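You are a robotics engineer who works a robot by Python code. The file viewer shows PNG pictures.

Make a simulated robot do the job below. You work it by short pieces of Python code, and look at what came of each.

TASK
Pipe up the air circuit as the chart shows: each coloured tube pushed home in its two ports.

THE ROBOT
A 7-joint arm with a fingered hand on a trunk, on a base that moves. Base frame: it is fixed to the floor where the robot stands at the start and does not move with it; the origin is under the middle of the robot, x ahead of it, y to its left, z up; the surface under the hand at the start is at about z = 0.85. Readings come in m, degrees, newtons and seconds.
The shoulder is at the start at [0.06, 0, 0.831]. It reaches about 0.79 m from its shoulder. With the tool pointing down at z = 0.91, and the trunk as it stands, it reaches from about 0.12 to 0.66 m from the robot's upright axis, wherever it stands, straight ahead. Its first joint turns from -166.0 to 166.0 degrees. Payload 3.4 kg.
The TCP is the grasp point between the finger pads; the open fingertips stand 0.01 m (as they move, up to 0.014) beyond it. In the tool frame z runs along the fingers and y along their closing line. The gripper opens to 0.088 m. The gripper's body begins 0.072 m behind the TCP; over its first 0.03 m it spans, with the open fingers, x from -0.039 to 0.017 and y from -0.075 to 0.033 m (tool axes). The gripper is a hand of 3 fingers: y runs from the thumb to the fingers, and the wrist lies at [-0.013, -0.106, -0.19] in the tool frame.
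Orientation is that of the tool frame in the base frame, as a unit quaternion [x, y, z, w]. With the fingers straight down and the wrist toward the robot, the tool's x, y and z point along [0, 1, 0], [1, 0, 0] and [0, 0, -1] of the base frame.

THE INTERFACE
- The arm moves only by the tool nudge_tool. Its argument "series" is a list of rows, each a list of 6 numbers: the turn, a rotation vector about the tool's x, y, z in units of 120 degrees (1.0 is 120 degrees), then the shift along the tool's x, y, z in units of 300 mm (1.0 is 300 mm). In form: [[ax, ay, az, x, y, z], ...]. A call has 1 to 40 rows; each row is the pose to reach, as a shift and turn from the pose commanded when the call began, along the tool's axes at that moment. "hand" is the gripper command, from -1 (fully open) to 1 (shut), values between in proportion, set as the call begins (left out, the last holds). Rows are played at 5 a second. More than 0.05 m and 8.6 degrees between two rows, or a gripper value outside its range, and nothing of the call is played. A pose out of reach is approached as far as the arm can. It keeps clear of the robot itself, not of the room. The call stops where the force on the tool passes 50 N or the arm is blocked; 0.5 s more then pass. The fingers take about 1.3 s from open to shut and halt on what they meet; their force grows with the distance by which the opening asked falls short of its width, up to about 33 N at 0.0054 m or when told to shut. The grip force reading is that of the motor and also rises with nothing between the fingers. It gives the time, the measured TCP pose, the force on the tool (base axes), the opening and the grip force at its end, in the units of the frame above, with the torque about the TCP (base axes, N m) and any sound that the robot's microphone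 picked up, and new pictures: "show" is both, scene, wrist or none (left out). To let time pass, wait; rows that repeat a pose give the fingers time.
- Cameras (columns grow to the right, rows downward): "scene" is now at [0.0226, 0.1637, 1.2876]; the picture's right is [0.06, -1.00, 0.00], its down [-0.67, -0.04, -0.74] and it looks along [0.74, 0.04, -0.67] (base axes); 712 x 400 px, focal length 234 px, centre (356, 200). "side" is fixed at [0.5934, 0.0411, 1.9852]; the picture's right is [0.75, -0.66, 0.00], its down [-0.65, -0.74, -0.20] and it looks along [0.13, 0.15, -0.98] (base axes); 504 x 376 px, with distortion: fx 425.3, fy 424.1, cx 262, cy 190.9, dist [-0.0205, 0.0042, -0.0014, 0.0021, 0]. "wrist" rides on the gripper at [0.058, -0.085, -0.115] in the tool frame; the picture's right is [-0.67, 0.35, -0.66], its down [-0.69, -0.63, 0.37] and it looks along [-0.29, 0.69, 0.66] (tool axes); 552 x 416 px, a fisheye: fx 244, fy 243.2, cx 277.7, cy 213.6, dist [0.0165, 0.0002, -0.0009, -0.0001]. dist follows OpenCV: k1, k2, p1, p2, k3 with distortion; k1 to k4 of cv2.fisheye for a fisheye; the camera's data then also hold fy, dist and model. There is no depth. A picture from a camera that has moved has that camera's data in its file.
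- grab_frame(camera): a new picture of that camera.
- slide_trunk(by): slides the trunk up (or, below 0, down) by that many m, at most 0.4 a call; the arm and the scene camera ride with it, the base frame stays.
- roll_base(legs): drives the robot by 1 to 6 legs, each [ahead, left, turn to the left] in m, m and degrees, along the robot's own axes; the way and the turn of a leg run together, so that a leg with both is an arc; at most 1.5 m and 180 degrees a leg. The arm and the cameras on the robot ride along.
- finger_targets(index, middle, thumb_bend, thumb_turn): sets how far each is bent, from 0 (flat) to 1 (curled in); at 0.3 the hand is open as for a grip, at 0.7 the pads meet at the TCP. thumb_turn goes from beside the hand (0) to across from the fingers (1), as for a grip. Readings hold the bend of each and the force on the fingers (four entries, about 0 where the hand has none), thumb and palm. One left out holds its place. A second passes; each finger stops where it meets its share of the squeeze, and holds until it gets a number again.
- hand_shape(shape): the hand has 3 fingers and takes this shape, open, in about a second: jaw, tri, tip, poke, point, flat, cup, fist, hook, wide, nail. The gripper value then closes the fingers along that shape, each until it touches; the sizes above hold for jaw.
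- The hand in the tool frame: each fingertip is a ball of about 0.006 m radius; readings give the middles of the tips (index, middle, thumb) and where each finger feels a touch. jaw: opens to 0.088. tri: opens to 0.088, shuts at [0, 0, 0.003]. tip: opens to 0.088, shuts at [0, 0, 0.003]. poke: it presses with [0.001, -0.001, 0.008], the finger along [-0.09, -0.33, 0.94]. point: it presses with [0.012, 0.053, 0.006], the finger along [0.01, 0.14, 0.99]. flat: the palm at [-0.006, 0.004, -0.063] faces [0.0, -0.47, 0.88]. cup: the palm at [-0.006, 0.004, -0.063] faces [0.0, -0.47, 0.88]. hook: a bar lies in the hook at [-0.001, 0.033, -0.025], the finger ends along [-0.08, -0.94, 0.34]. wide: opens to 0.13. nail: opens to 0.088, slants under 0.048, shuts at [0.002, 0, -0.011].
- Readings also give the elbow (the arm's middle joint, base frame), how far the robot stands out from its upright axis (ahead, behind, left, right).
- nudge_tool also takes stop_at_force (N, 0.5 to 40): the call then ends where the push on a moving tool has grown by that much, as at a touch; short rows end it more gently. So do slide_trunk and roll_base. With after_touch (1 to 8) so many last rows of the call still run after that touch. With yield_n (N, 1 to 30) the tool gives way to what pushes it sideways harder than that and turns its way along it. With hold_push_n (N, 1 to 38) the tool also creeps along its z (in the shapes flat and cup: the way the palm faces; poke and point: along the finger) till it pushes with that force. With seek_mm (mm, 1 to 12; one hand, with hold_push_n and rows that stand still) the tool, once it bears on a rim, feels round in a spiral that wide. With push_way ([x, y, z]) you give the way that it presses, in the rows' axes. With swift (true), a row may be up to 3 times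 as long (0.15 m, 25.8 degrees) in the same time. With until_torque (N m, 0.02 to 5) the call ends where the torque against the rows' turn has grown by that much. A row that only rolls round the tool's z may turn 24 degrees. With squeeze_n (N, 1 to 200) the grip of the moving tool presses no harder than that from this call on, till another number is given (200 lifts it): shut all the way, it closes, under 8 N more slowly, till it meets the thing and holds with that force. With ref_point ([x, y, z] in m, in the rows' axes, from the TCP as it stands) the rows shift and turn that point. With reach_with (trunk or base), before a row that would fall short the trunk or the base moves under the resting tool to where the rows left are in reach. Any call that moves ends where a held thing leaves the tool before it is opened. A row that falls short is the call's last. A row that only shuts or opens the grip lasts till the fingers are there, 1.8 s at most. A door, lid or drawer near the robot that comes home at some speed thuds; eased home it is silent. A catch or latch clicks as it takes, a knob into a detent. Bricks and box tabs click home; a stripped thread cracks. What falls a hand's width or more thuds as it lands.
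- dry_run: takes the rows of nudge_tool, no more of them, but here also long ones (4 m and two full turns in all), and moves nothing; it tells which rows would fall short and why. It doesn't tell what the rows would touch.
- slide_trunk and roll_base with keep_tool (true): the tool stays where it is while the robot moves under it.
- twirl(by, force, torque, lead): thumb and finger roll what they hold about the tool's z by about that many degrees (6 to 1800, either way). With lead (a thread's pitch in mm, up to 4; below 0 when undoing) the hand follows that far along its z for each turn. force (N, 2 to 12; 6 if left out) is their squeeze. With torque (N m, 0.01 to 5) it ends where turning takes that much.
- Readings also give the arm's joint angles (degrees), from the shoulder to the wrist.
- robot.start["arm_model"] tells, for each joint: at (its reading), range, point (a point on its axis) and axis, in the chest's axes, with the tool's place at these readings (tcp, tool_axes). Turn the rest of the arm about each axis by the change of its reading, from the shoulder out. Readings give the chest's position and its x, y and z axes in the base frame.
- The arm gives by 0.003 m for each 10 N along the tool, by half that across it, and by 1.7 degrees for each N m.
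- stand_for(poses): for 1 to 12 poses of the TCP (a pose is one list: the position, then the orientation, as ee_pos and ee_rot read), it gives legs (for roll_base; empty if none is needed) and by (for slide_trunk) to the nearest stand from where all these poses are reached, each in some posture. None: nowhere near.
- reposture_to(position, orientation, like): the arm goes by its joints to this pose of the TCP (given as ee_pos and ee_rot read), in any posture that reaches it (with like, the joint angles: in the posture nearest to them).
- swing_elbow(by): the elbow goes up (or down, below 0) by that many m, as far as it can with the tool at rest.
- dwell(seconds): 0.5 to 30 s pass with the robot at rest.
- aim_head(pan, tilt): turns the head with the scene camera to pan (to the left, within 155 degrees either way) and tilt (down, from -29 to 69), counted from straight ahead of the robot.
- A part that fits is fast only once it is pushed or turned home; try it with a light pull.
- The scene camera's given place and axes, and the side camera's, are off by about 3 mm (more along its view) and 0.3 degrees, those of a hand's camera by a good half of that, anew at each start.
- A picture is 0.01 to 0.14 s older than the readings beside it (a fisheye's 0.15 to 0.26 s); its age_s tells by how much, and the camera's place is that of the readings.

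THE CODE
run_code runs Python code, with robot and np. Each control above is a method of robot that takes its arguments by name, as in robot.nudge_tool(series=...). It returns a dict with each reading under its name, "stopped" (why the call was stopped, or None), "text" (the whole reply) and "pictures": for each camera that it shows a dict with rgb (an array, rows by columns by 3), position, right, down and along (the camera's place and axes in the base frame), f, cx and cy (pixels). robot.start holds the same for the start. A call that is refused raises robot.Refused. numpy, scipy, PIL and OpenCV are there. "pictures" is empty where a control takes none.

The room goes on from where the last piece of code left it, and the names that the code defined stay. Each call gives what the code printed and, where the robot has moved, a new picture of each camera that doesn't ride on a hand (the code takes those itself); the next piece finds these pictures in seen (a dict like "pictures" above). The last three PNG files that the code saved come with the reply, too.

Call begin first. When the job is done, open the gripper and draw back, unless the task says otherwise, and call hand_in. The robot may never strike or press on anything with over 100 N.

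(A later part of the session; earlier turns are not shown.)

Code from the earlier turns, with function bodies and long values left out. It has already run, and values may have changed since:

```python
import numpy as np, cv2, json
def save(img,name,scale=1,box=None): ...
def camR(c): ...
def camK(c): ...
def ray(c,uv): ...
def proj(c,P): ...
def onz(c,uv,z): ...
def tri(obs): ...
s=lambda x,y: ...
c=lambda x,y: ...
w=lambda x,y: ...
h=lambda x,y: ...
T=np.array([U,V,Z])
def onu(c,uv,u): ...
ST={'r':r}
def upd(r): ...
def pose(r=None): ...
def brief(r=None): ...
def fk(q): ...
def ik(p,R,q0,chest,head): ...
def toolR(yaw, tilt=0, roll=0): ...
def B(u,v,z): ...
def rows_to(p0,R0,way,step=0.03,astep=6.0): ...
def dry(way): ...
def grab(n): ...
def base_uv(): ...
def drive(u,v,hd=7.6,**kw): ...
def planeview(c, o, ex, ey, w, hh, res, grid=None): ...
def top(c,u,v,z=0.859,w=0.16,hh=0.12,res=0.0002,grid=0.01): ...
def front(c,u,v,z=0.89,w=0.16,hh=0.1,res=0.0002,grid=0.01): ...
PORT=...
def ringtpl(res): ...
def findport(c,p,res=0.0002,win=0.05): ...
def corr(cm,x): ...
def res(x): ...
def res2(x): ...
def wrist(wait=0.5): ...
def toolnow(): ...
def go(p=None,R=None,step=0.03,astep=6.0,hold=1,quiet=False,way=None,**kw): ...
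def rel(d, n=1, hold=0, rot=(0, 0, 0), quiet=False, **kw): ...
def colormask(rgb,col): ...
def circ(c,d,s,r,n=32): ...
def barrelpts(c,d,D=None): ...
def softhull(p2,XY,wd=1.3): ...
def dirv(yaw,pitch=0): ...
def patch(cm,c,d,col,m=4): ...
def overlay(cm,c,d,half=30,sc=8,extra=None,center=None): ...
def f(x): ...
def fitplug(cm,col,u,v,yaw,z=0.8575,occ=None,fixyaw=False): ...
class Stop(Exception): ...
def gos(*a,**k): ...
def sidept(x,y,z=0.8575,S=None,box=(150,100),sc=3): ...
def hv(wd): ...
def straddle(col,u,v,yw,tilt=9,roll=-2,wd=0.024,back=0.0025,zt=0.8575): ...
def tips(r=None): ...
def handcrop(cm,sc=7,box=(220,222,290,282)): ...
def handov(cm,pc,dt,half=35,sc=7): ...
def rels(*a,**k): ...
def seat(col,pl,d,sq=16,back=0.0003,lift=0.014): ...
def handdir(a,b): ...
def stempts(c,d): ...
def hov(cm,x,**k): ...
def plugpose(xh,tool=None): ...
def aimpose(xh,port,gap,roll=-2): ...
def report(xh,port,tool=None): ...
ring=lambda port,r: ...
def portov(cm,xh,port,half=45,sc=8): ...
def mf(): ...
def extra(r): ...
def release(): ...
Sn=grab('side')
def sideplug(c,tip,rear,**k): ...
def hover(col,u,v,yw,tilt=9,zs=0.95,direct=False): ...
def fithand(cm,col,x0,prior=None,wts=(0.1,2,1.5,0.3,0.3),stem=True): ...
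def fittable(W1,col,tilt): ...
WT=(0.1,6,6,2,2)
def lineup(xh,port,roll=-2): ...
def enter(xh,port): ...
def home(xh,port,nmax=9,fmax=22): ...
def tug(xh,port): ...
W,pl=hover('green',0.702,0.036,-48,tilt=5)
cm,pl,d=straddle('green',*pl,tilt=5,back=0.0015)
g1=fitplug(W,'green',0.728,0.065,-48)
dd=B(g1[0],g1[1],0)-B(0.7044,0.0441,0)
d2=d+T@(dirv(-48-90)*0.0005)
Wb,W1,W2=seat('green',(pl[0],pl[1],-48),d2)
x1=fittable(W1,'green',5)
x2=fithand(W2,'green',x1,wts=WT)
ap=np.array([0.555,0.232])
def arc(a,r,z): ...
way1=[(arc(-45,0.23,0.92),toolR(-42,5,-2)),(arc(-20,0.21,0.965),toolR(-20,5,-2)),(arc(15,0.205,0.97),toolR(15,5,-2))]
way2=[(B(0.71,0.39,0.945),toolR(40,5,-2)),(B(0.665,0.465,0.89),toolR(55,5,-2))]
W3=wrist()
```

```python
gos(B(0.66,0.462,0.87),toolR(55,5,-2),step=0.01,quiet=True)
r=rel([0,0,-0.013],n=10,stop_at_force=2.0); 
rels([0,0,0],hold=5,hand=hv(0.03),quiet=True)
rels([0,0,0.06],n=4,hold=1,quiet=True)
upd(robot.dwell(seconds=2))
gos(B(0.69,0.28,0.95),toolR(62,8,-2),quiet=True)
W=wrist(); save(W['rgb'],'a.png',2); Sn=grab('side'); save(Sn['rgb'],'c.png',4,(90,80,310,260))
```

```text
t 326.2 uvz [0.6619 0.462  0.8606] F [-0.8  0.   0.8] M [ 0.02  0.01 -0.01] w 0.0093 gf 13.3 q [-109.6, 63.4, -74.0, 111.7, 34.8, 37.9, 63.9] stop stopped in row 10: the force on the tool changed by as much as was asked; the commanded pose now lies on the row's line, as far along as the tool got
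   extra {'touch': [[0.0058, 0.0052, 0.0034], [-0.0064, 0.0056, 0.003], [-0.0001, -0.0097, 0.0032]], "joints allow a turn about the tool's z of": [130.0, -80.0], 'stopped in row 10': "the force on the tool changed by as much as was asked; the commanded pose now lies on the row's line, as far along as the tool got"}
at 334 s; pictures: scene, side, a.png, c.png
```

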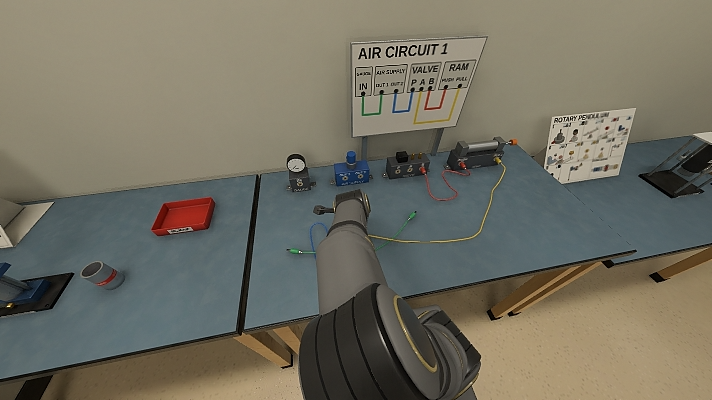

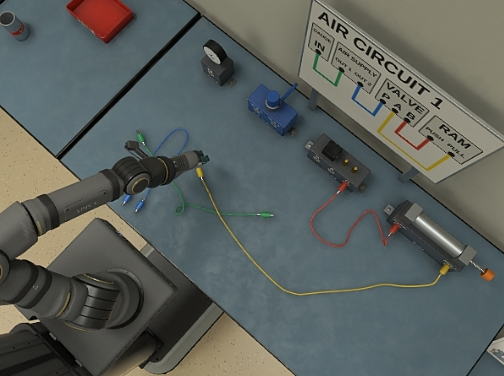

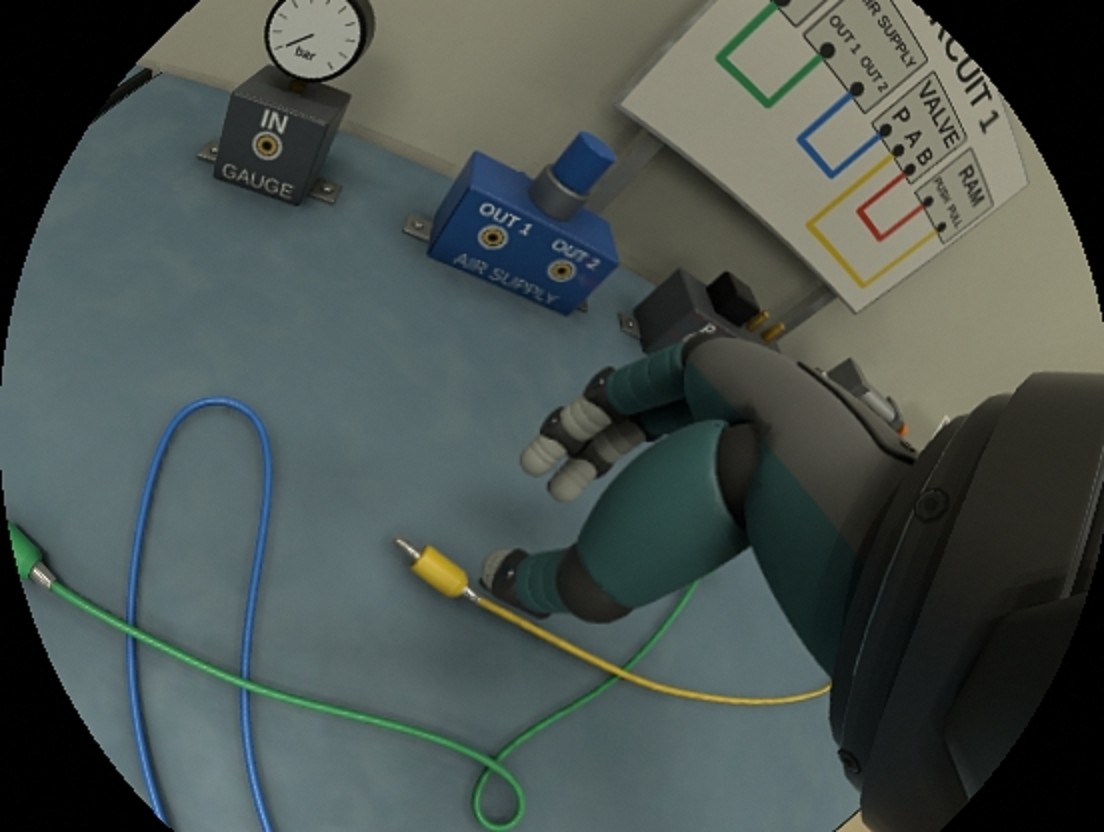

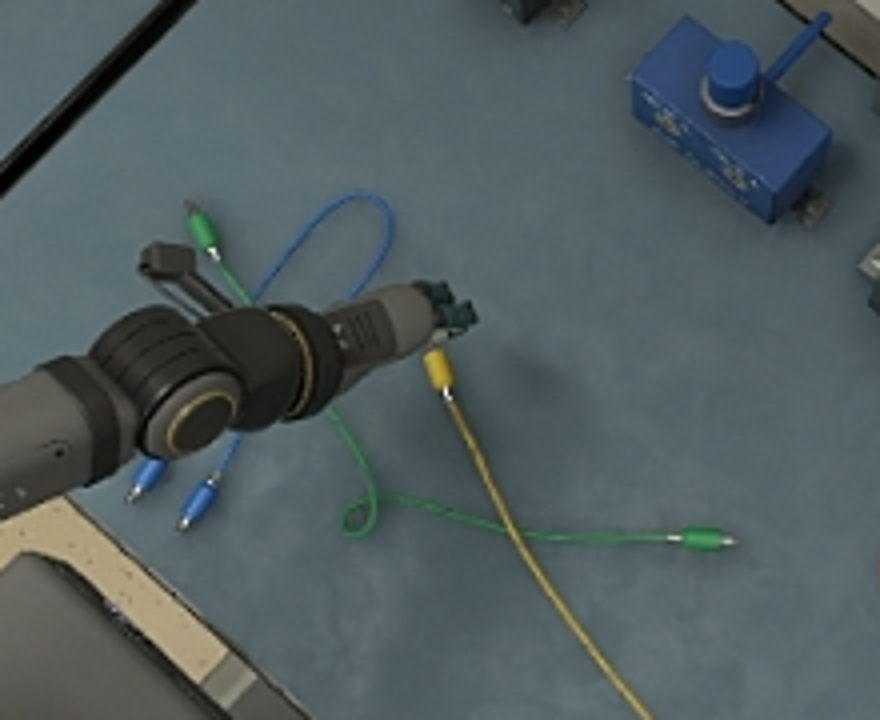

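```python
pl=fitplug(W,'yellow',0.703,0.276,60); print(pl)
gos(B(0.72,0.34,0.96),toolR(60,8,-2),quiet=True)
r=drive(0.26,0.125); assert not r['stopped']
W,pl=hover('yellow',*pl,tilt=8)
cm,pl,d=straddle('yellow',*pl,tilt=8,back=0.0022)
Wb,W1,W2=seat('yellow',pl,d)
x1=fittable(W1,'yellow',8); x2=fithand(W2,'yellow',x1,wts=WT); print(x1,x2)
save(np.hstack([hov(c_,x_,sc=6) for c_,x_ in zip((W1,W2),(x1,x2))]),'a.png')
```

```text
(np.float64(0.6949118085149292), np.float64(0.2753659612476416), np.float64(61.10685030590718))
t 337.2 uvz [0.7222 0.2633 0.9606] F [ 0.6 -0.1  0.1] M [ 0.01 -0.   -0.03] w 0.0302 gf 0.0 q [-103.1, 38.2, -88.0, 121.4, 24.2, 26.6, 39.7] stop None
base (array([0.256 , 0.1258]), 8.1)
t 339.9 uvz [0.6798 0.2706 0.8994] F [-0.4  1.2 -0.2] M [ 0.02 -0.    0.  ] w 0.0302 gf 0.0 q [-105.8, 33.4, -78.7, 132.1, 4.1, 15.1, 64.6] stop None
   extra {"joints allow a turn about the tool's z of": [160.0, -40.0]}
   err mm [ 1.3 -0.2 -0.6] deg [ 0.18 -0.05  0.37]
hover fit (np.float64(0.6951513864116345), np.float64(0.2741800410762181), np.float64(61.16472104937159))
plug 0.6948 0.2733 60.5 shift [-0.558   1.3609  0.    ] z 0.8703124356698113
fz 2.24
   tips [[0.007, 0.0186, 0.0039], [-0.007, 0.0172, 0.004], [-0.0004, -0.0202, 0.0021]] touch None ff [0.0, 0.0, 0.0, 0.0, 0.0, 0.1] meanF [0.03, 0.09, 0.61]
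z 0.8607878579291901 in tool [ 0.0018 -0.      0.0036] yaw 60.76384144147675
t 349.9 uvz [0.6927 0.2725 0.8611] F [-1.4  0.4 -0.1] M [ 0.03 -0.01  0.02] w 0.0098 gf 11.5 q [-93.6, 38.4, -66.1, 129.4, 7.5, 9.8, 65.1] stop None
   extra {'mean force': [0.32, 0.08, 0.39], 'touch': [[0.0066, 0.0053, 0.0046], [-0.0064, 0.0058, 0.0032], [-0.0003, -0.0088, 0.003]], "joints allow a turn about the tool's z of": [160.0, -360.0]}
   tips [[0.0067, 0.0086, 0.0028], [-0.0067, 0.0098, 0.0022], [-0.0006, -0.0128, 0.0028]] touch [[0.0066, 0.0053, 0.0046], [-0.0064, 0.0058, 0.0032], [-0.0003, -0.0088, 0.003]] ff [5.5, 5.3, 0.0, 0.0, 10.8, 0.0] meanF [0.32, 0.08, 0.39]
   tips [[0.0075, 0.0081, 0.0031], [-0.0077, 0.0099, 0.0033], [-0.0006, -0.0128, 0.0028]] touch [[0.0068, 0.0048, 0.0031], [-0.0061, 0.0055, 0.0031], [0.0006, -0.0086, 0.0032]] ff [6.3, 6.0, 0.1, 0.0, 12.3, 0.1] meanF [0.0, -0.22, -0.34]
[ 1.062  -2.091   4.2993 -5.1012  8.0018] [ 1.2358 -2.2158  4.3673 -5.4364  8.2811]
at 352 s; pictures: scene, side, a.png
```

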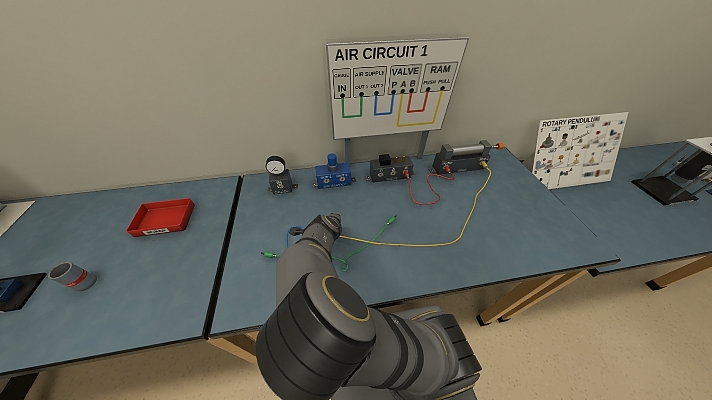

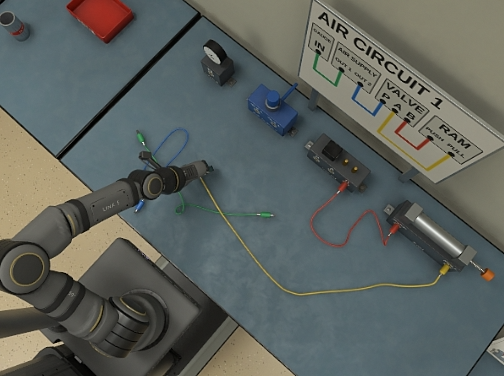

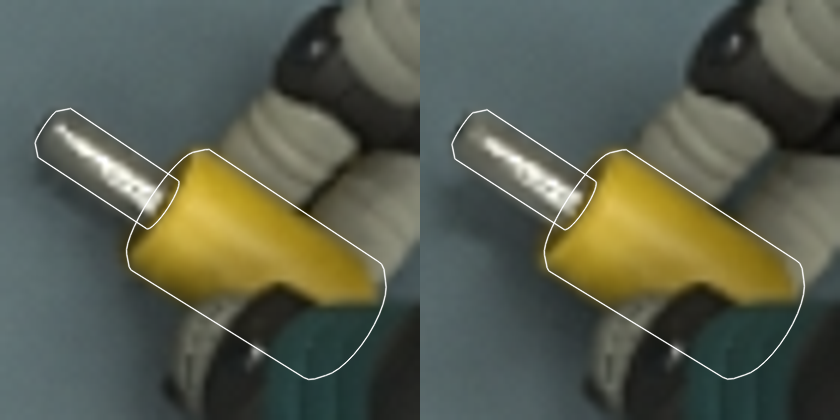

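```python
way=[(B(0.70,0.25,0.91),toolR(55,8,-2)),(B(0.70,0.13,0.97),toolR(38,8,-2)),(B(0.71,0.0,0.975),toolR(15,8,-2)),(B(0.73,-0.07,0.95),toolR(8,8,-2))]
print(dry(way))
gos(way=way,step=0.015,astep=4,hold=0); tips()
save(grab('side')['rgb'],'c.png',3,(130,110,430,340))
gos(way=[(B(0.80,-0.02,0.93),toolR(5,8,-2)),(B(0.842,0.006,0.896),toolR(5,8,-2))],step=0.012); tips()
W3=wrist(); x3=fithand(W3,'yellow',x1,wts=WT); print(x3); print(findport(W3,PORT['A']),findport(W3,PORT['P']))
save(hov(W3,x3),'a.png'); save(W3['rgb'],'b.png',2)
```

```text
every row is in reach
fingertips at the last pose, as now bent (base frame): [[0.744, 0.022, 0.95], [0.73, 0.016, 0.948], [0.731, 0.04, 0.95]]
t 358.1 uvz [ 0.729  -0.0711  0.9525] F [ 1.1 -1.1  0.1] M [-0.02  0.01  0.01] w 0.0096 gf 14.4 q [-46.4, 36.8, -73.8, 111.8, 5.4, 31.4, 64.7] stop None
   extra {'touch': [[0.0068, 0.0052, 0.004], [-0.0056, 0.0064, 0.0025], [0.0001, -0.0091, 0.0039]], "joints allow a turn about the tool's z of": [130.0, -40.0]}
   err mm [-1.6 -1.2  2.2] deg [-0.28  0.14  0.28]
   tips [[0.0075, 0.0081, 0.0031], [-0.0077, 0.0099, 0.0033], [-0.0006, -0.0128, 0.0028]] touch [[0.0068, 0.0052, 0.004], [-0.0056, 0.0064, 0.0025], [0.0001, -0.0091, 0.0039]] ff [6.1, 6.3, 0.1, 0.0, 12.5, 0.0] meanF None
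t 361.1 uvz [0.8449 0.0058 0.8954] F [ 0.6 -0.1  0.9] M [ 0.01  0.01 -0.02] w 0.0086 gf 16.2 q [-35.8, 59.4, -60.0, 80.7, 13.8, 47.0, 79.4] stop None
   extra {'touch': [[0.0066, 0.0053, 0.0046], [-0.0058, 0.0063, 0.0029], [0.0002, -0.0088, 0.0019]], "joints allow a turn about the tool's z of": [50.0, -180.0]}
   err mm [3.9 0.8 0.8] deg [ 0.04  0.1  -0.02]
   tips [[0.0075, 0.009, 0.0036], [-0.006, 0.0097, 0.0034], [-0.0006, -0.012, 0.0021]] touch [[0.0066, 0.0053, 0.0046], [-0.0058, 0.0063, 0.0029], [0.0002, -0.0088, 0.0019]] ff [7.4, 7.6, 0.1, 0.0, 15.0, 0.0] meanF None
[ 1.2983 -2.2306  4.3752 -5.6971  8.4488]
(0.8662813305854797, array([173.0629, 177.8611]), array([0.9226, 0.0065, 0.89  ])) (0.9026824831962585, array([113.2616, 223.1602]), array([0.9226, 0.0558, 0.8892]))
at 362 s; pictures: scene, side, c.png, a.png, b.png
```

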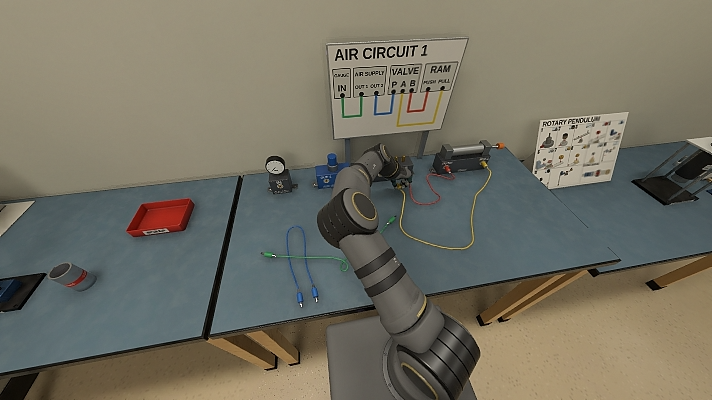

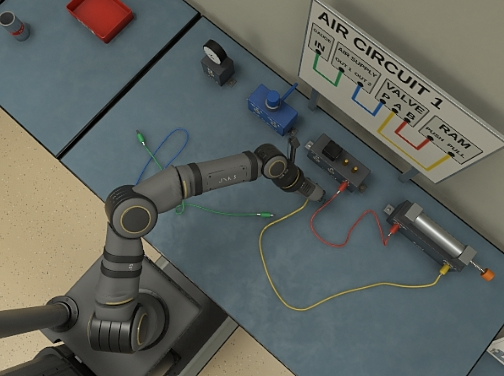

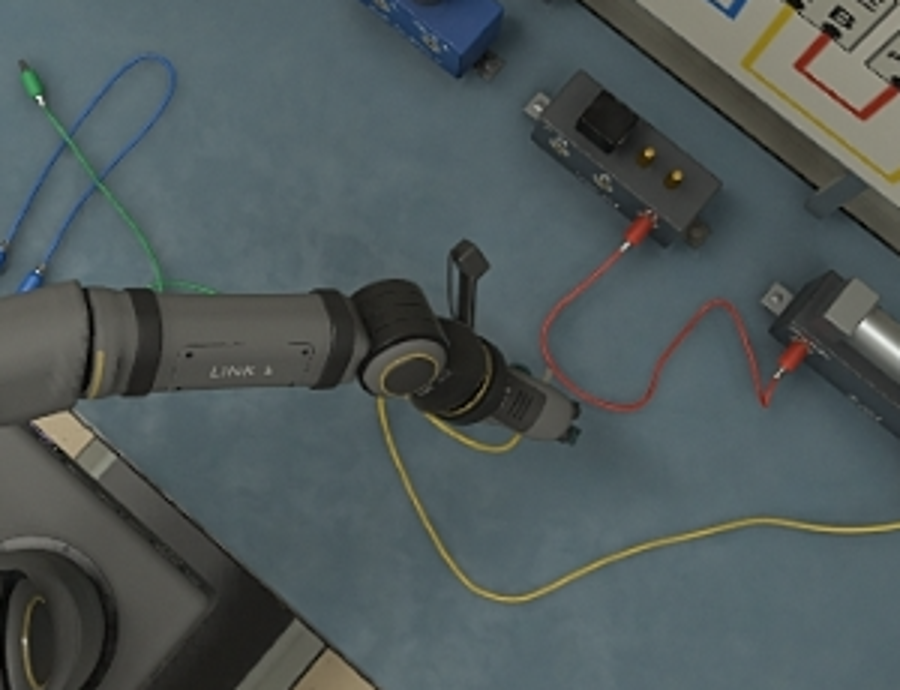

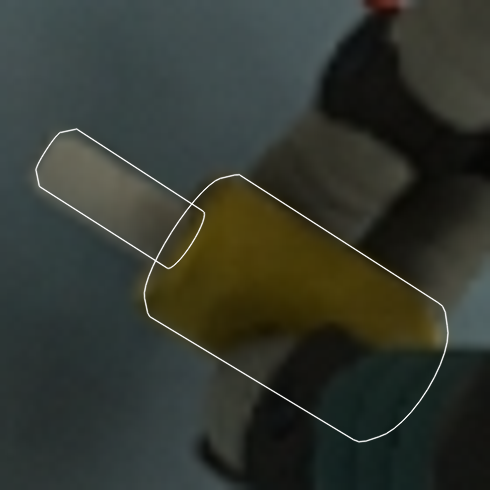

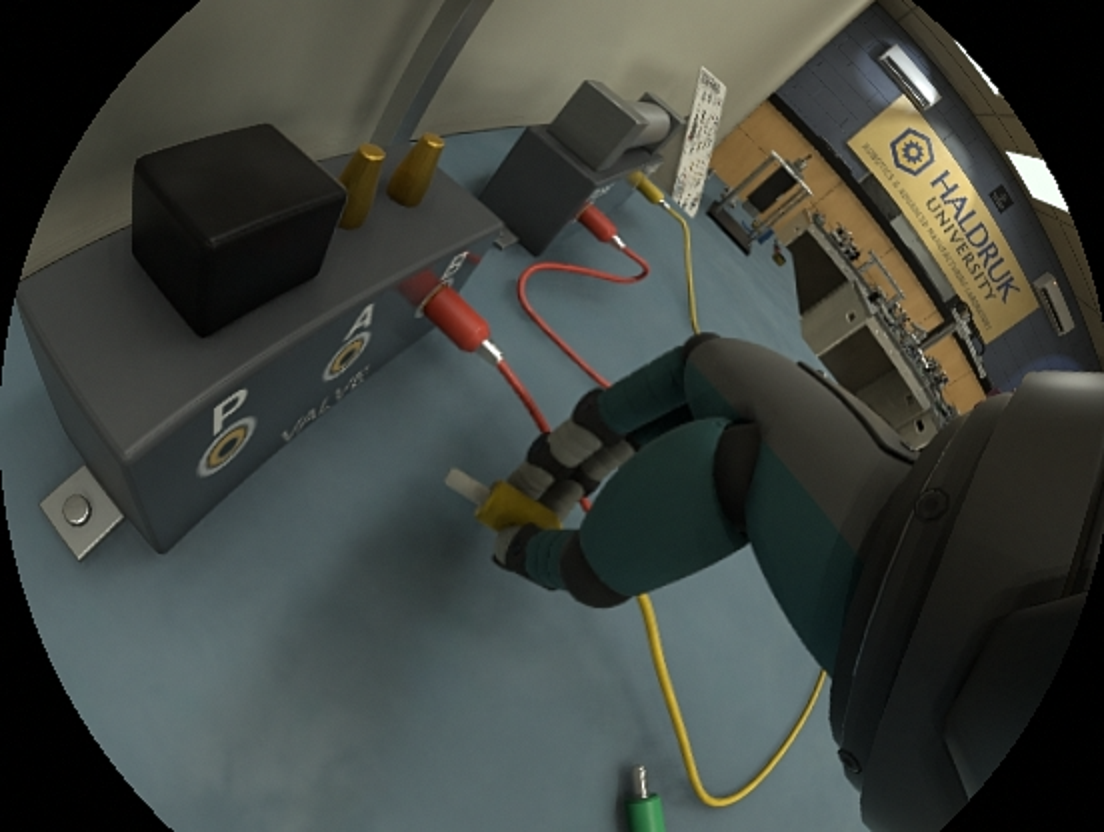

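```python
xh=x3; port=PORT['A']
lineup(xh,port); e=enter(xh,port)
ims=[portov(wrist(0),xh,port,half=40,sc=6)]
if e[0]>3.5:
    hd=home(xh,port); print(hd); ims.append(portov(wrist(0),xh,port,half=40,sc=6))
    if hd: print(tug(xh,port))
save(np.hstack(ims),'a.png')
```

```text
tip-port mm [-20.76   1.     1.47] yaw,pitch [-0.1  0.2]
   tip-port mm [-16.32   0.16  -0.01] yaw,pitch [-0.1  0.2]
   tip-port mm [-11.85   0.32   0.51] yaw,pitch [-0.1  0.1]
   tip-port mm [-3.58 -0.29 -1.2 ] yaw,pitch [-0.2  0.1]
stopped in row 6: the force on the tool changed by as much as was asked; the commanded pose now lies on the row's line, as far along as the tool got None
   tip-port mm [ 0.28  0.1  -0.74] yaw,pitch [-0.1 -0. ]
F [-2.9  0.1  0.2]
   tips [[0.0082, 0.0084, 0.0041], [-0.0071, 0.01, 0.0037], [0.0002, -0.0121, 0.0018]] touch [[0.008, 0.0051, 0.0048], [-0.0064, 0.0077, 0.0031], [-0.0003, -0.0091, 0.0022]] ff [7.7, 7.9, 0.1, 0.0, 15.4, 0.1] meanF [-2.86, -0.26, 0.22]
at 367 s; pictures: scene, side, a.png
```

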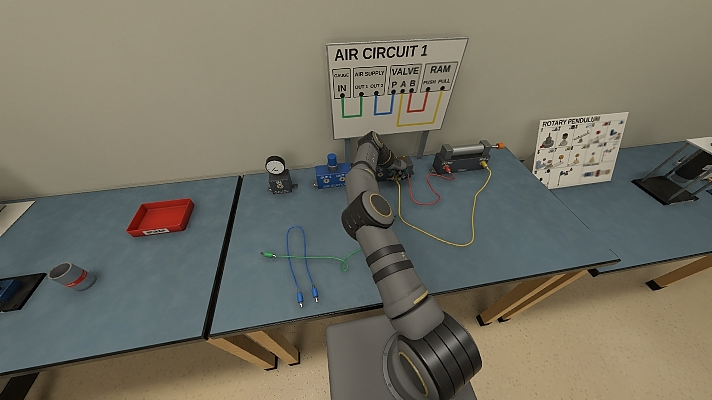

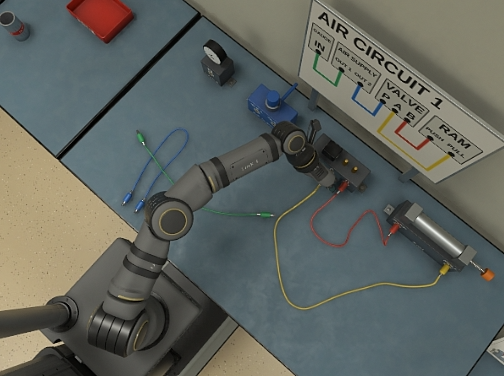

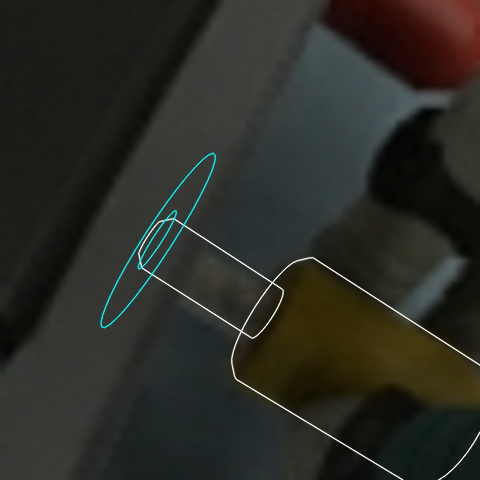

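```python
rels([-0.004,0,0],n=2,quiet=True); report(xh,port)
rels([0,-0.0004,0.0012],n=1,hold=1,quiet=True); report(xh,port)
e=enter(xh,port)
ims=[portov(wrist(0),xh,port,half=40,sc=6)]
if e[0]>3.5:
    hd=home(xh,port); print(hd); ims.append(portov(wrist(0),xh,port,half=40,sc=6))
    if hd: print(tug(xh,port))
save(np.hstack(ims),'a.png')
```

```text
tip-port mm [-3.25 -0.9  -0.29] yaw,pitch [-0.2  0.1]
   tip-port mm [-3.09 -0.93  0.01] yaw,pitch [-0.2  0.1]
stopped in row 6: the force on the tool changed by as much as was asked; the commanded pose now lies on the row's line, as far along as the tool got None
   tip-port mm [-0.02 -1.6   0.69] yaw,pitch [-0.1  0. ]
F [-1.8  0.3  0. ]
   tips [[0.0091, 0.0076, 0.0026], [-0.0071, 0.01, 0.0037], [0.0001, -0.0133, 0.002]] touch [[0.0077, 0.0048, 0.0039], [-0.0061, 0.0064, 0.0026], [0.0007, -0.0085, 0.0016]] ff [7.3, 7.5, 0.0, 0.0, 14.9, 0.0] meanF [-1.87, 0.04, 0.0]
at 371 s; pictures: scene, side, a.png
```

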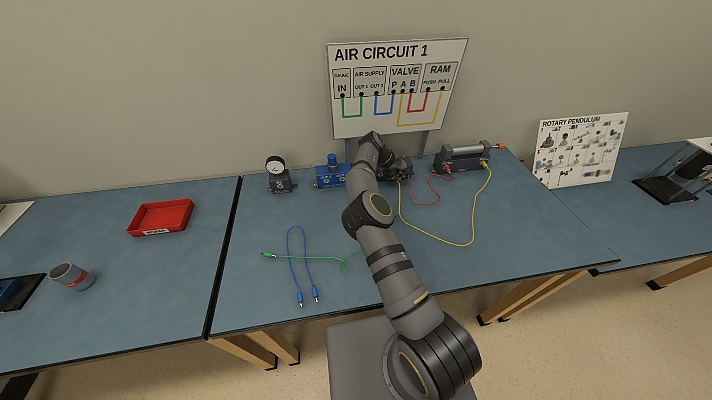

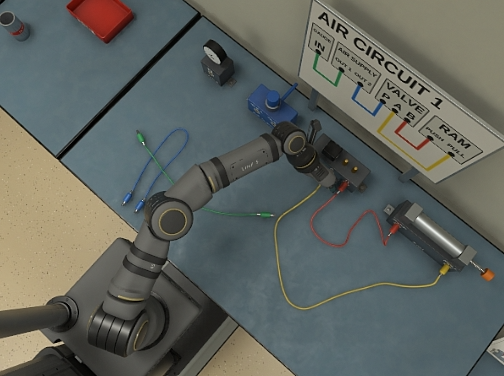

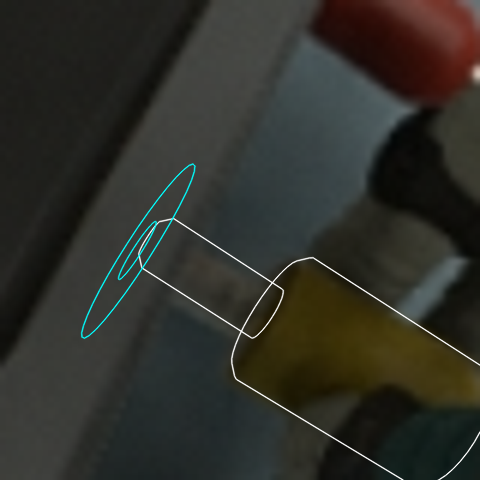

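```python
def probe(xh,port,steps):
    for dv,dz in steps:
        rels([-0.004,0,0],n=2,quiet=True)
        rels([0,dv/1000,dz/1000],n=1,hold=1,quiet=True); report(xh,port)
        e=enter(xh,port)
        if e[0]>3.5: break
    return e
e=probe(xh,port,[(1.7,-0.2),(0.7,1.0)])
ims=[portov(wrist(0),xh,port,half=40,sc=6)]
if e[0]>3.5:
    hd=home(xh,port); print(hd); ims.append(portov(wrist(0),xh,port,half=40,sc=6))
    if hd: print(tug(xh,port))
save(np.hstack(ims),'a.png')
```

```text
tip-port mm [-4.03 -0.14  0.67] yaw,pitch [-0.2  0.2]
stopped in row 9: the force on the tool changed by as much as was asked; the commanded pose now lies on the row's line, as far along as the tool got None
   tip-port mm [5.12 0.38 1.64] yaw,pitch [-0.2  0.1]
F [-1.4 -0.6  0.3]
   tips [[0.0091, 0.0076, 0.0026], [-0.0071, 0.01, 0.0037], [0.0009, -0.0131, 0.0012]] touch [[0.0073, 0.0047, 0.0041], [-0.0063, 0.0064, 0.0022], [0.0011, -0.0086, 0.0021]] ff [8.7, 7.1, 0.0, 0.1, 14.9, 0.0] meanF [-1.36, -0.77, 0.3]
[-4.7 -0.1  1.2] 15.8 {}   tip-port mm [6.55 0.67 1.74] yaw,pitch [-0.3  0. ]
[-4.3 -0.3  0.5] 15.9 {}   tip-port mm [8.18 0.45 0.94] yaw,pitch [-0.1  0.1]
[-6.7 -0.1  0.8] 15.7 {}   tip-port mm [ 9.76 -0.28  1.73] yaw,pitch [-0.3  0. ]
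[-9.7  0.1  0.5] 16.0 {}   tip-port mm [11.31 -0.73  1.21] yaw,pitch [-0.3  0. ]
[-11.7  -0.4   0.7] 16.1 {}   tip-port mm [11.24 -0.36  0.46] yaw,pitch [-0.3 -0.1]
[-13.2  -0.4   0.4] 15.7 {}   tip-port mm [14.27 -0.23  2.15] yaw,pitch [-0.3 -0.2]
[-10.9  -0.    0.6] 16.4 {'heard': 'snap'}   tip-port mm [17.11 -0.25  1.63] yaw,pitch [-0.3 -0.1]
   tips [[0.0076, 0.0082, 0.0032], [-0.0084, 0.0096, 0.0029], [-0.0011, -0.0133, 0.0019]] touch [[0.0074, 0.0052, 0.0027], [-0.0079, 0.0056, 0.0024], [-0.0013, -0.0089, 0.0021]] ff [8.3, 7.2, 0.0, 0.1, 15.6, 0.1] meanF [-10.78, -1.48, 0.6]
snap
[-14.4   0.3   1.1] {}   tip-port mm [17.56 -0.27  1.31] yaw,pitch [-0.3 -0.1]
[-8.6 -0.7 -0.3] {}   tip-port mm [15.46  0.53  1.22] yaw,pitch [-0.2 -0.1]
[-3.6 -0.6  0.4] {}   tip-port mm [14.96  0.04  0.2 ] yaw,pitch [0.  0.1]
[-0.3 -1.3  1. ] {}   tip-port mm [15.12  1.39  0.99] yaw,pitch [0.1 0.2]
[ 0.9 -0.1  1. ] {}   tip-port mm [12.48  1.09  0.99] yaw,pitch [-0.1  0.1]
[ 2.6 -0.2  1.5] {}   tip-port mm [11.88  0.52  0.59] yaw,pitch [-0.1  0.1]
relaxed [0.1 0.4 0.3]
True
at 388 s; pictures: scene, side, a.png
```

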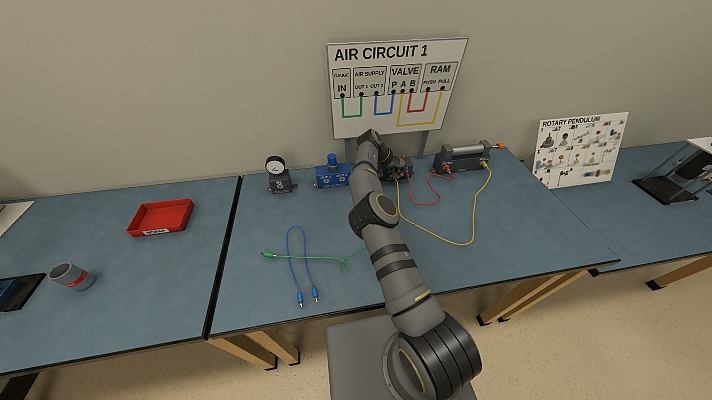

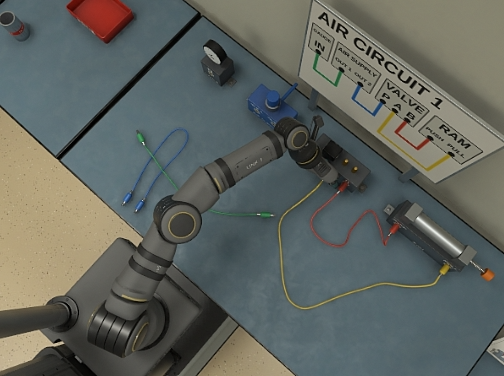

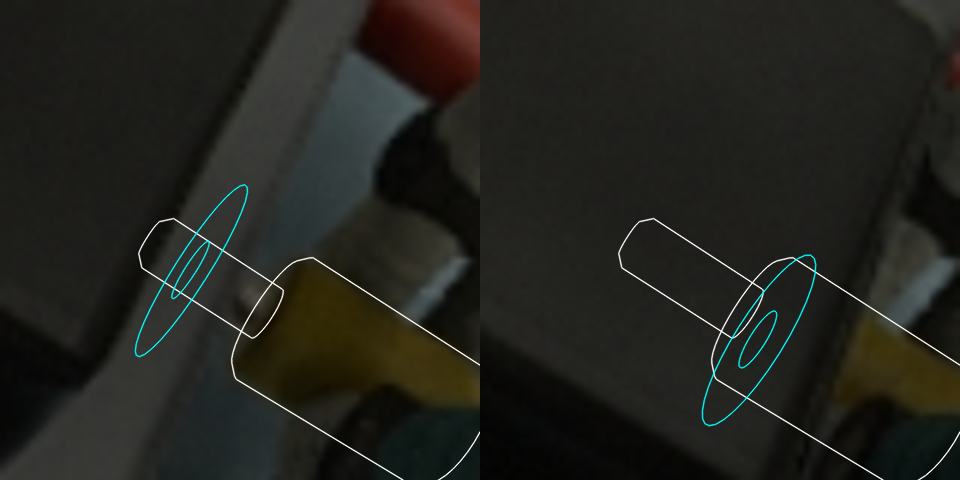

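```python
release()
gos(B(0.83,0.01,0.96),toolR(10,20,-2))
W=wrist(); save(top(W,0.90,-0.019,0.8892,w=0.12,hh=0.08,res=0.000125),'a.png')
for k in ('IN','O1','O2','P'): PORT[k][2]=0.8895
PORT['IN'][0]=0.9220;PORT['O1'][0]=0.9223;PORT['O2'][0]=0.9223
print(ST['r']['chest position'],ST['r']['trunk travel left (down, up)'])
xh0=np.array([2,-1,4.3,0,9.])
for bu,bv,cz in [(0.262,0.225,1.05),(0.262,0.225,1.10),(0.27,0.235,1.10)]:
  for n,roll in [('IN',25),('IN',35),('IN',45),('IN',55),('O1',0),('O1',20),('O2',0)]:
    p,R=aimpose(xh0,PORT[n],-0.02,roll)
    q,e=ik(p,R,np.array([-30,75,-50,50,10,60,80.]),B(bu,bv,cz),7.6)
    print(bu,bv,cz,n,roll,np.round(q),round(e,1))
# gauge dial
print(T@tri([s(643,157),c(171,414),w(383,46)])[0], tri([s(643,157),c(171,414),w(383,46)])[1])
```

```text
[ 0.1 -0.1  0.4] {}
None {}
t 393.5 uvz [0.8298 0.0091 0.96  ] F [-0.9 -0.6 -0.7] M [-0.01 -0.01 -0.02] w 0.0294 gf 0.0 q [-46.7, 44.0, -66.3, 98.4, 9.8, 31.8, 78.4] stop None
   extra {"joints allow a turn about the tool's z of": [110.0, -220.0]}
   err mm [-0.2 -0.4  0.2] deg [-0.02  0.04 -0.23]
[0.237, 0.1573, 1.047] [-0.521, 0.069]
0.262 0.225 1.05 IN 25 [-29.  81. -60.  14.  45.  87. 112.] 16.6
0.262 0.225 1.05 IN 35 [-25.  80. -50.  14.  45.  84. 110.] 5.8
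0.262 0.225 1.05 IN 45 [-23.  72. -30.  28.  35.  75. 104.] 0.0
0.262 0.225 1.05 IN 55 [-21.  67. -25.  39.  42.  69.  96.] 0.0
0.262 0.225 1.05 O1 0 [-28.  76. -52.  32.  12.  80. 102.] 0.0
0.262 0.225 1.05 O1 20 [-24.  67. -44.  44.  23.  72.  94.] 0.0
0.262 0.225 1.05 O2 0 [-28.  72. -53.  44.  13.  71.  96.] 0.0
0.262 0.225 1.1 IN 25 [-29.  86. -58.  14.  44.  82. 113.] 14.6
0.262 0.225 1.1 IN 35 [-25.  84. -47.  14.  42.  79. 110.] 3.7
0.262 0.225 1.1 IN 45 [-24.  75. -29.  31.  36.  69. 103.] 0.0
0.262 0.225 1.1 IN 55 [-21.  72. -24.  40.  42.  64.  94.] 0.0
0.262 0.225 1.1 O1 0 [-28.  81. -51.  32.  13.  76. 105.] 0.0
0.262 0.225 1.1 O1 20 [-24.  71. -43.  45.  24.  66.  95.] 0.0
0.262 0.225 1.1 O2 0 [-28.  77. -52.  44.  14.  67.  99.] 0.0
0.27 0.235 1.1 IN 25 [-28.  85. -55.  14.  41.  83. 113.] 5.5
0.27 0.235 1.1 IN 35 [-28.  76. -34.  31.  30.  72. 107.] 0.0
0.27 0.235 1.1 IN 45 [-26.  70. -30.  42.  36.  65.  99.] 0.0
0.27 0.235 1.1 IN 55 [-21.  68. -24.  47.  43.  61.  91.] 0.0
0.27 0.235 1.1 O1 0 [-32.  78. -52.  42.  13.  71. 104.] 0.0
0.27 0.235 1.1 O1 20 [-26.  68. -43.  52.  24.  63.  93.] 0.0
0.27 0.235 1.1 O2 0 [-30.  75. -53.  51.  14.  64.  98.] 0.0
[0.9517 0.4392 0.967 ] [array([1. , 0.8]), array([-0.2,  0.6]), array([ 0.2, -1.3])]
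at 394 s; pictures: scene, side, a.png
```

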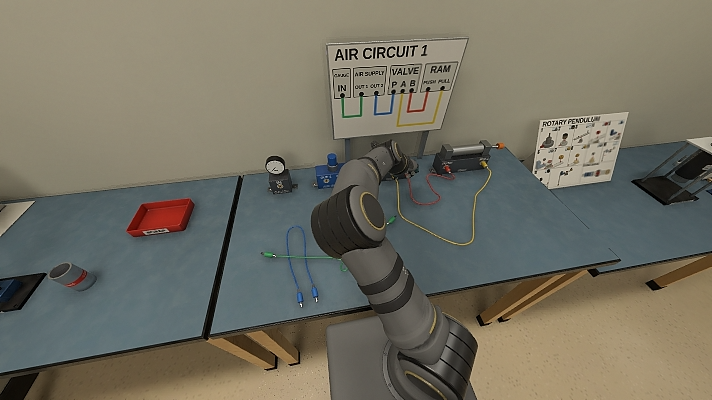

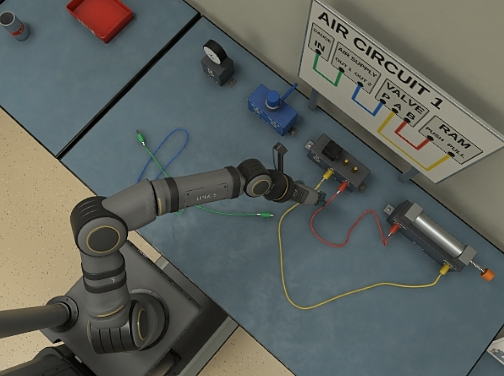

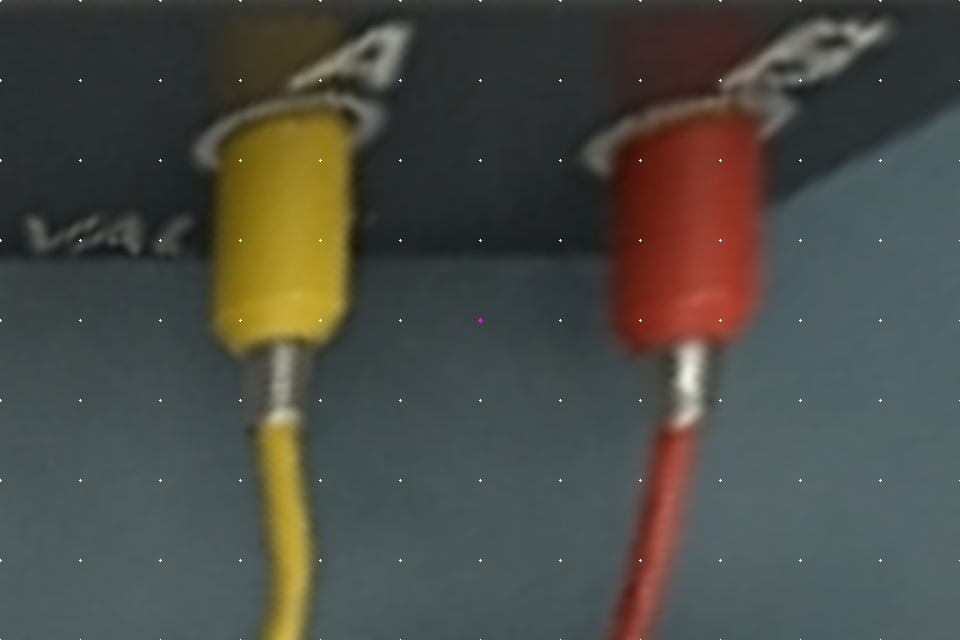

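```python
gos(B(0.76,0.0,0.96),toolR(-10,9,-2),quiet=True)
upd(robot.slide_trunk(by=0.03))
r=drive(0.26,0.215); assert not r['stopped']; print(r['stands out'])
W,pl=hover('green',0.727,0.064,-50,tilt=9)
save(W['rgb'],'a.png',2); save(overlay(W,B(pl[0],pl[1],0.8575),dirv(pl[2]),half=50,sc=6),'b.png')
```

```text
t 397.9 uvz [0.7647 0.0892 0.989 ] F [-0.3 -0.2  0.4] M [-0.01 -0.01  0.  ] w 0.0294 gf 0.0 q [-51.6, 49.1, -74.0, 97.2, 9.2, 55.1, 87.9] stop None
base (array([0.2621, 0.2081]), 8.1)
[0.578, 0.275, 0.265, 0.28]
t 401.0 uvz [0.7271 0.0807 0.8986] F [-0.6 -0.4 -0.5] M [-0.02 -0.01 -0.04] w 0.0294 gf 0.0 q [-38.1, 66.5, -66.7, 85.1, 21.9, 77.0, 117.6] stop None
   extra {"joints allow a turn about the tool's z of": [80.0, -360.0]}
   err mm [-0.7 -1.3 -0.6] deg [ 0.36  0.31 -0.31]
hover fit (np.float64(0.7250420272373808), np.float64(0.06333392332429107), np.float64(-53.21439733363239))
at 401 s; pictures: scene, side, a.png, b.png
```

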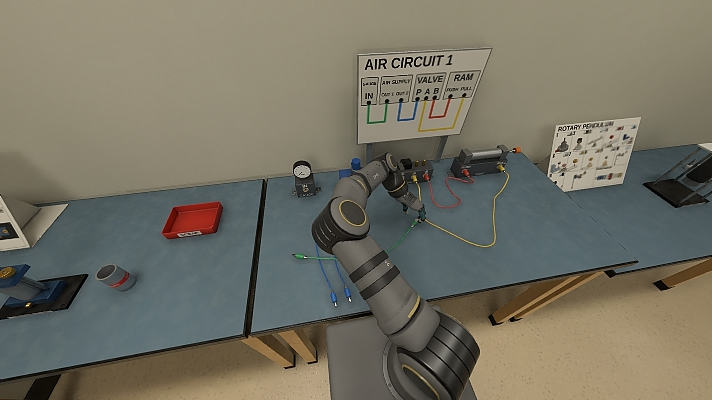

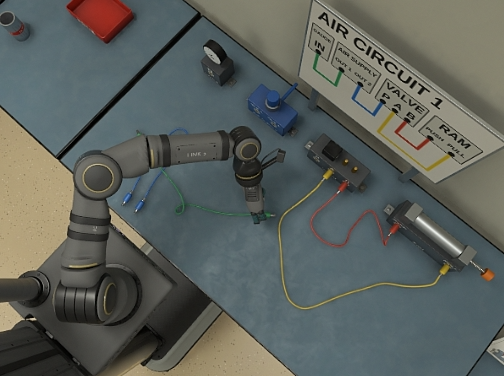

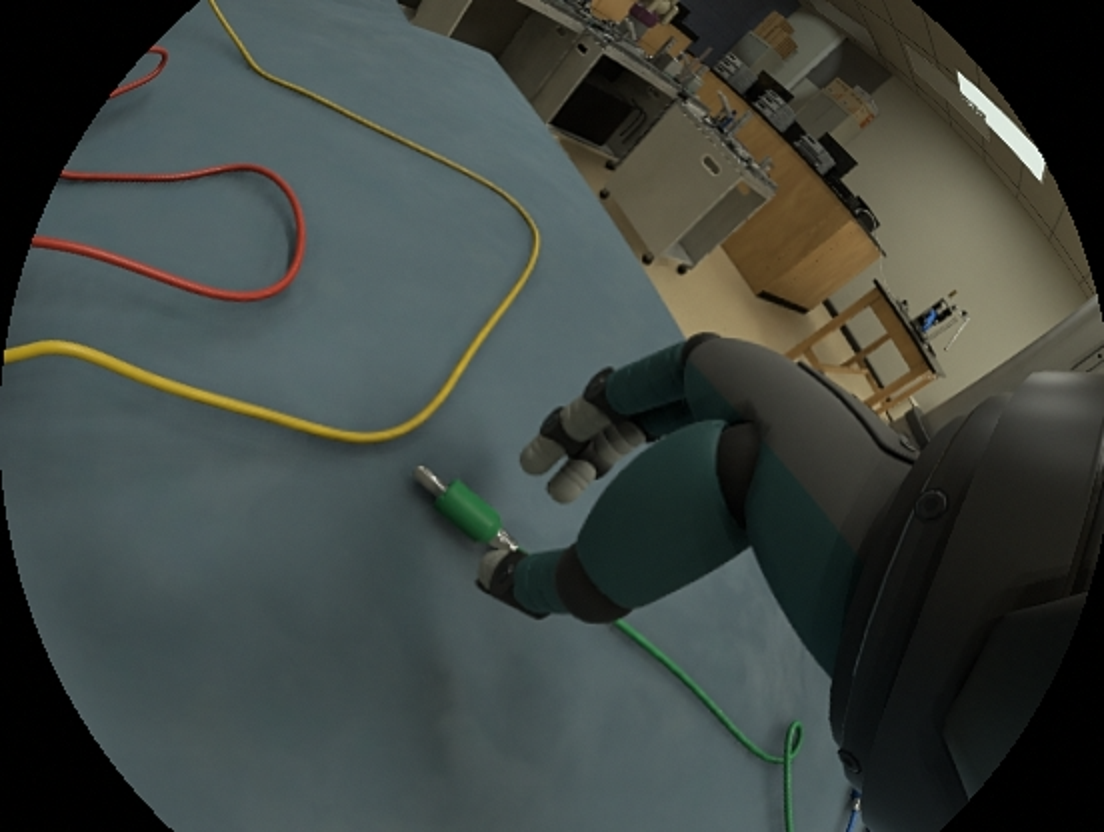

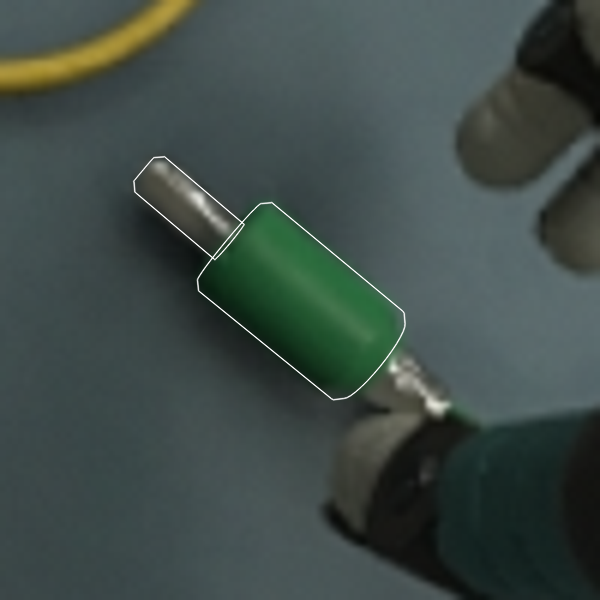

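```python
cm,pl,d=straddle('green',pl[0],pl[1],-52.5,tilt=9,back=0.0026,wd=0.022)
Wb,W1,W2=seat('green',pl,d)
x1=fittable(W1,'green',9); x2=fithand(W2,'green',x1,wts=WT); print(x1,x2)
save(np.hstack([hov(c_,x_,sc=6) for c_,x_ in zip((W1,W2),(x1,x2))]),'a.png')
```

```text
plug 0.726 0.064 -54.5 shift [ 0.2828 -1.4532  0.    ] z 0.8701992088003538
fz 0.79
   tips [[0.0068, 0.0157, 0.0031], [-0.0075, 0.0167, 0.0029], [-0.0004, -0.0167, 0.002]] touch [None, [-0.0115, 0.0141, 0.0099], None] ff [0.1, 0.5, 0.0, 0.0, 0.0, 0.0] meanF [0.03, 0.02, 0.79]
z 0.8609072724737966 in tool [ 0.0013 -0.0004  0.0037] yaw -56.386251721735235
t 409.5 uvz [0.724  0.0663 0.8615] F [0.  0.1 0.9] M [ 0.02 -0.01  0.01] w 0.0106 gf 15.8 q [-35.0, 70.6, -63.8, 84.5, 24.2, 73.6, 119.9] stop None
   extra {'mean force': [0.07, -0.04, 1.04], 'touch': [[0.0081, 0.0085, 0.0034], [-0.0077, 0.0069, 0.0031], [0.0, -0.0071, 0.0025]], "joints allow a turn about the tool's z of": [80.0, -360.0]}
   tips [[0.008, 0.011, 0.0026], [-0.008, 0.0105, 0.0035], [0.0009, -0.0112, 0.0019]] touch [[0.0081, 0.0085, 0.0034], [-0.0077, 0.0069, 0.0031], [0.0, -0.0071, 0.0025]] ff [7.0, 8.0, 0.0, 0.0, 14.6, 0.1] meanF [0.07, -0.04, 1.04]
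   tips [[0.008, 0.011, 0.0026], [-0.008, 0.0105, 0.0035], [-0.0004, -0.0108, 0.0021]] touch [[0.0081, 0.0083, 0.0023], [-0.0076, 0.0071, 0.0027], [0.0006, -0.0072, 0.0037]] ff [6.8, 7.7, 0.0, 0.0, 14.7, 0.0] meanF [-0.13, -0.27, -0.29]
[ 0.8666 -0.1738  4.2993  2.275   9.0029] [ 0.4537 -0.1754  4.29    2.1363  9.1817]
at 412 s; pictures: scene, side, a.png
```

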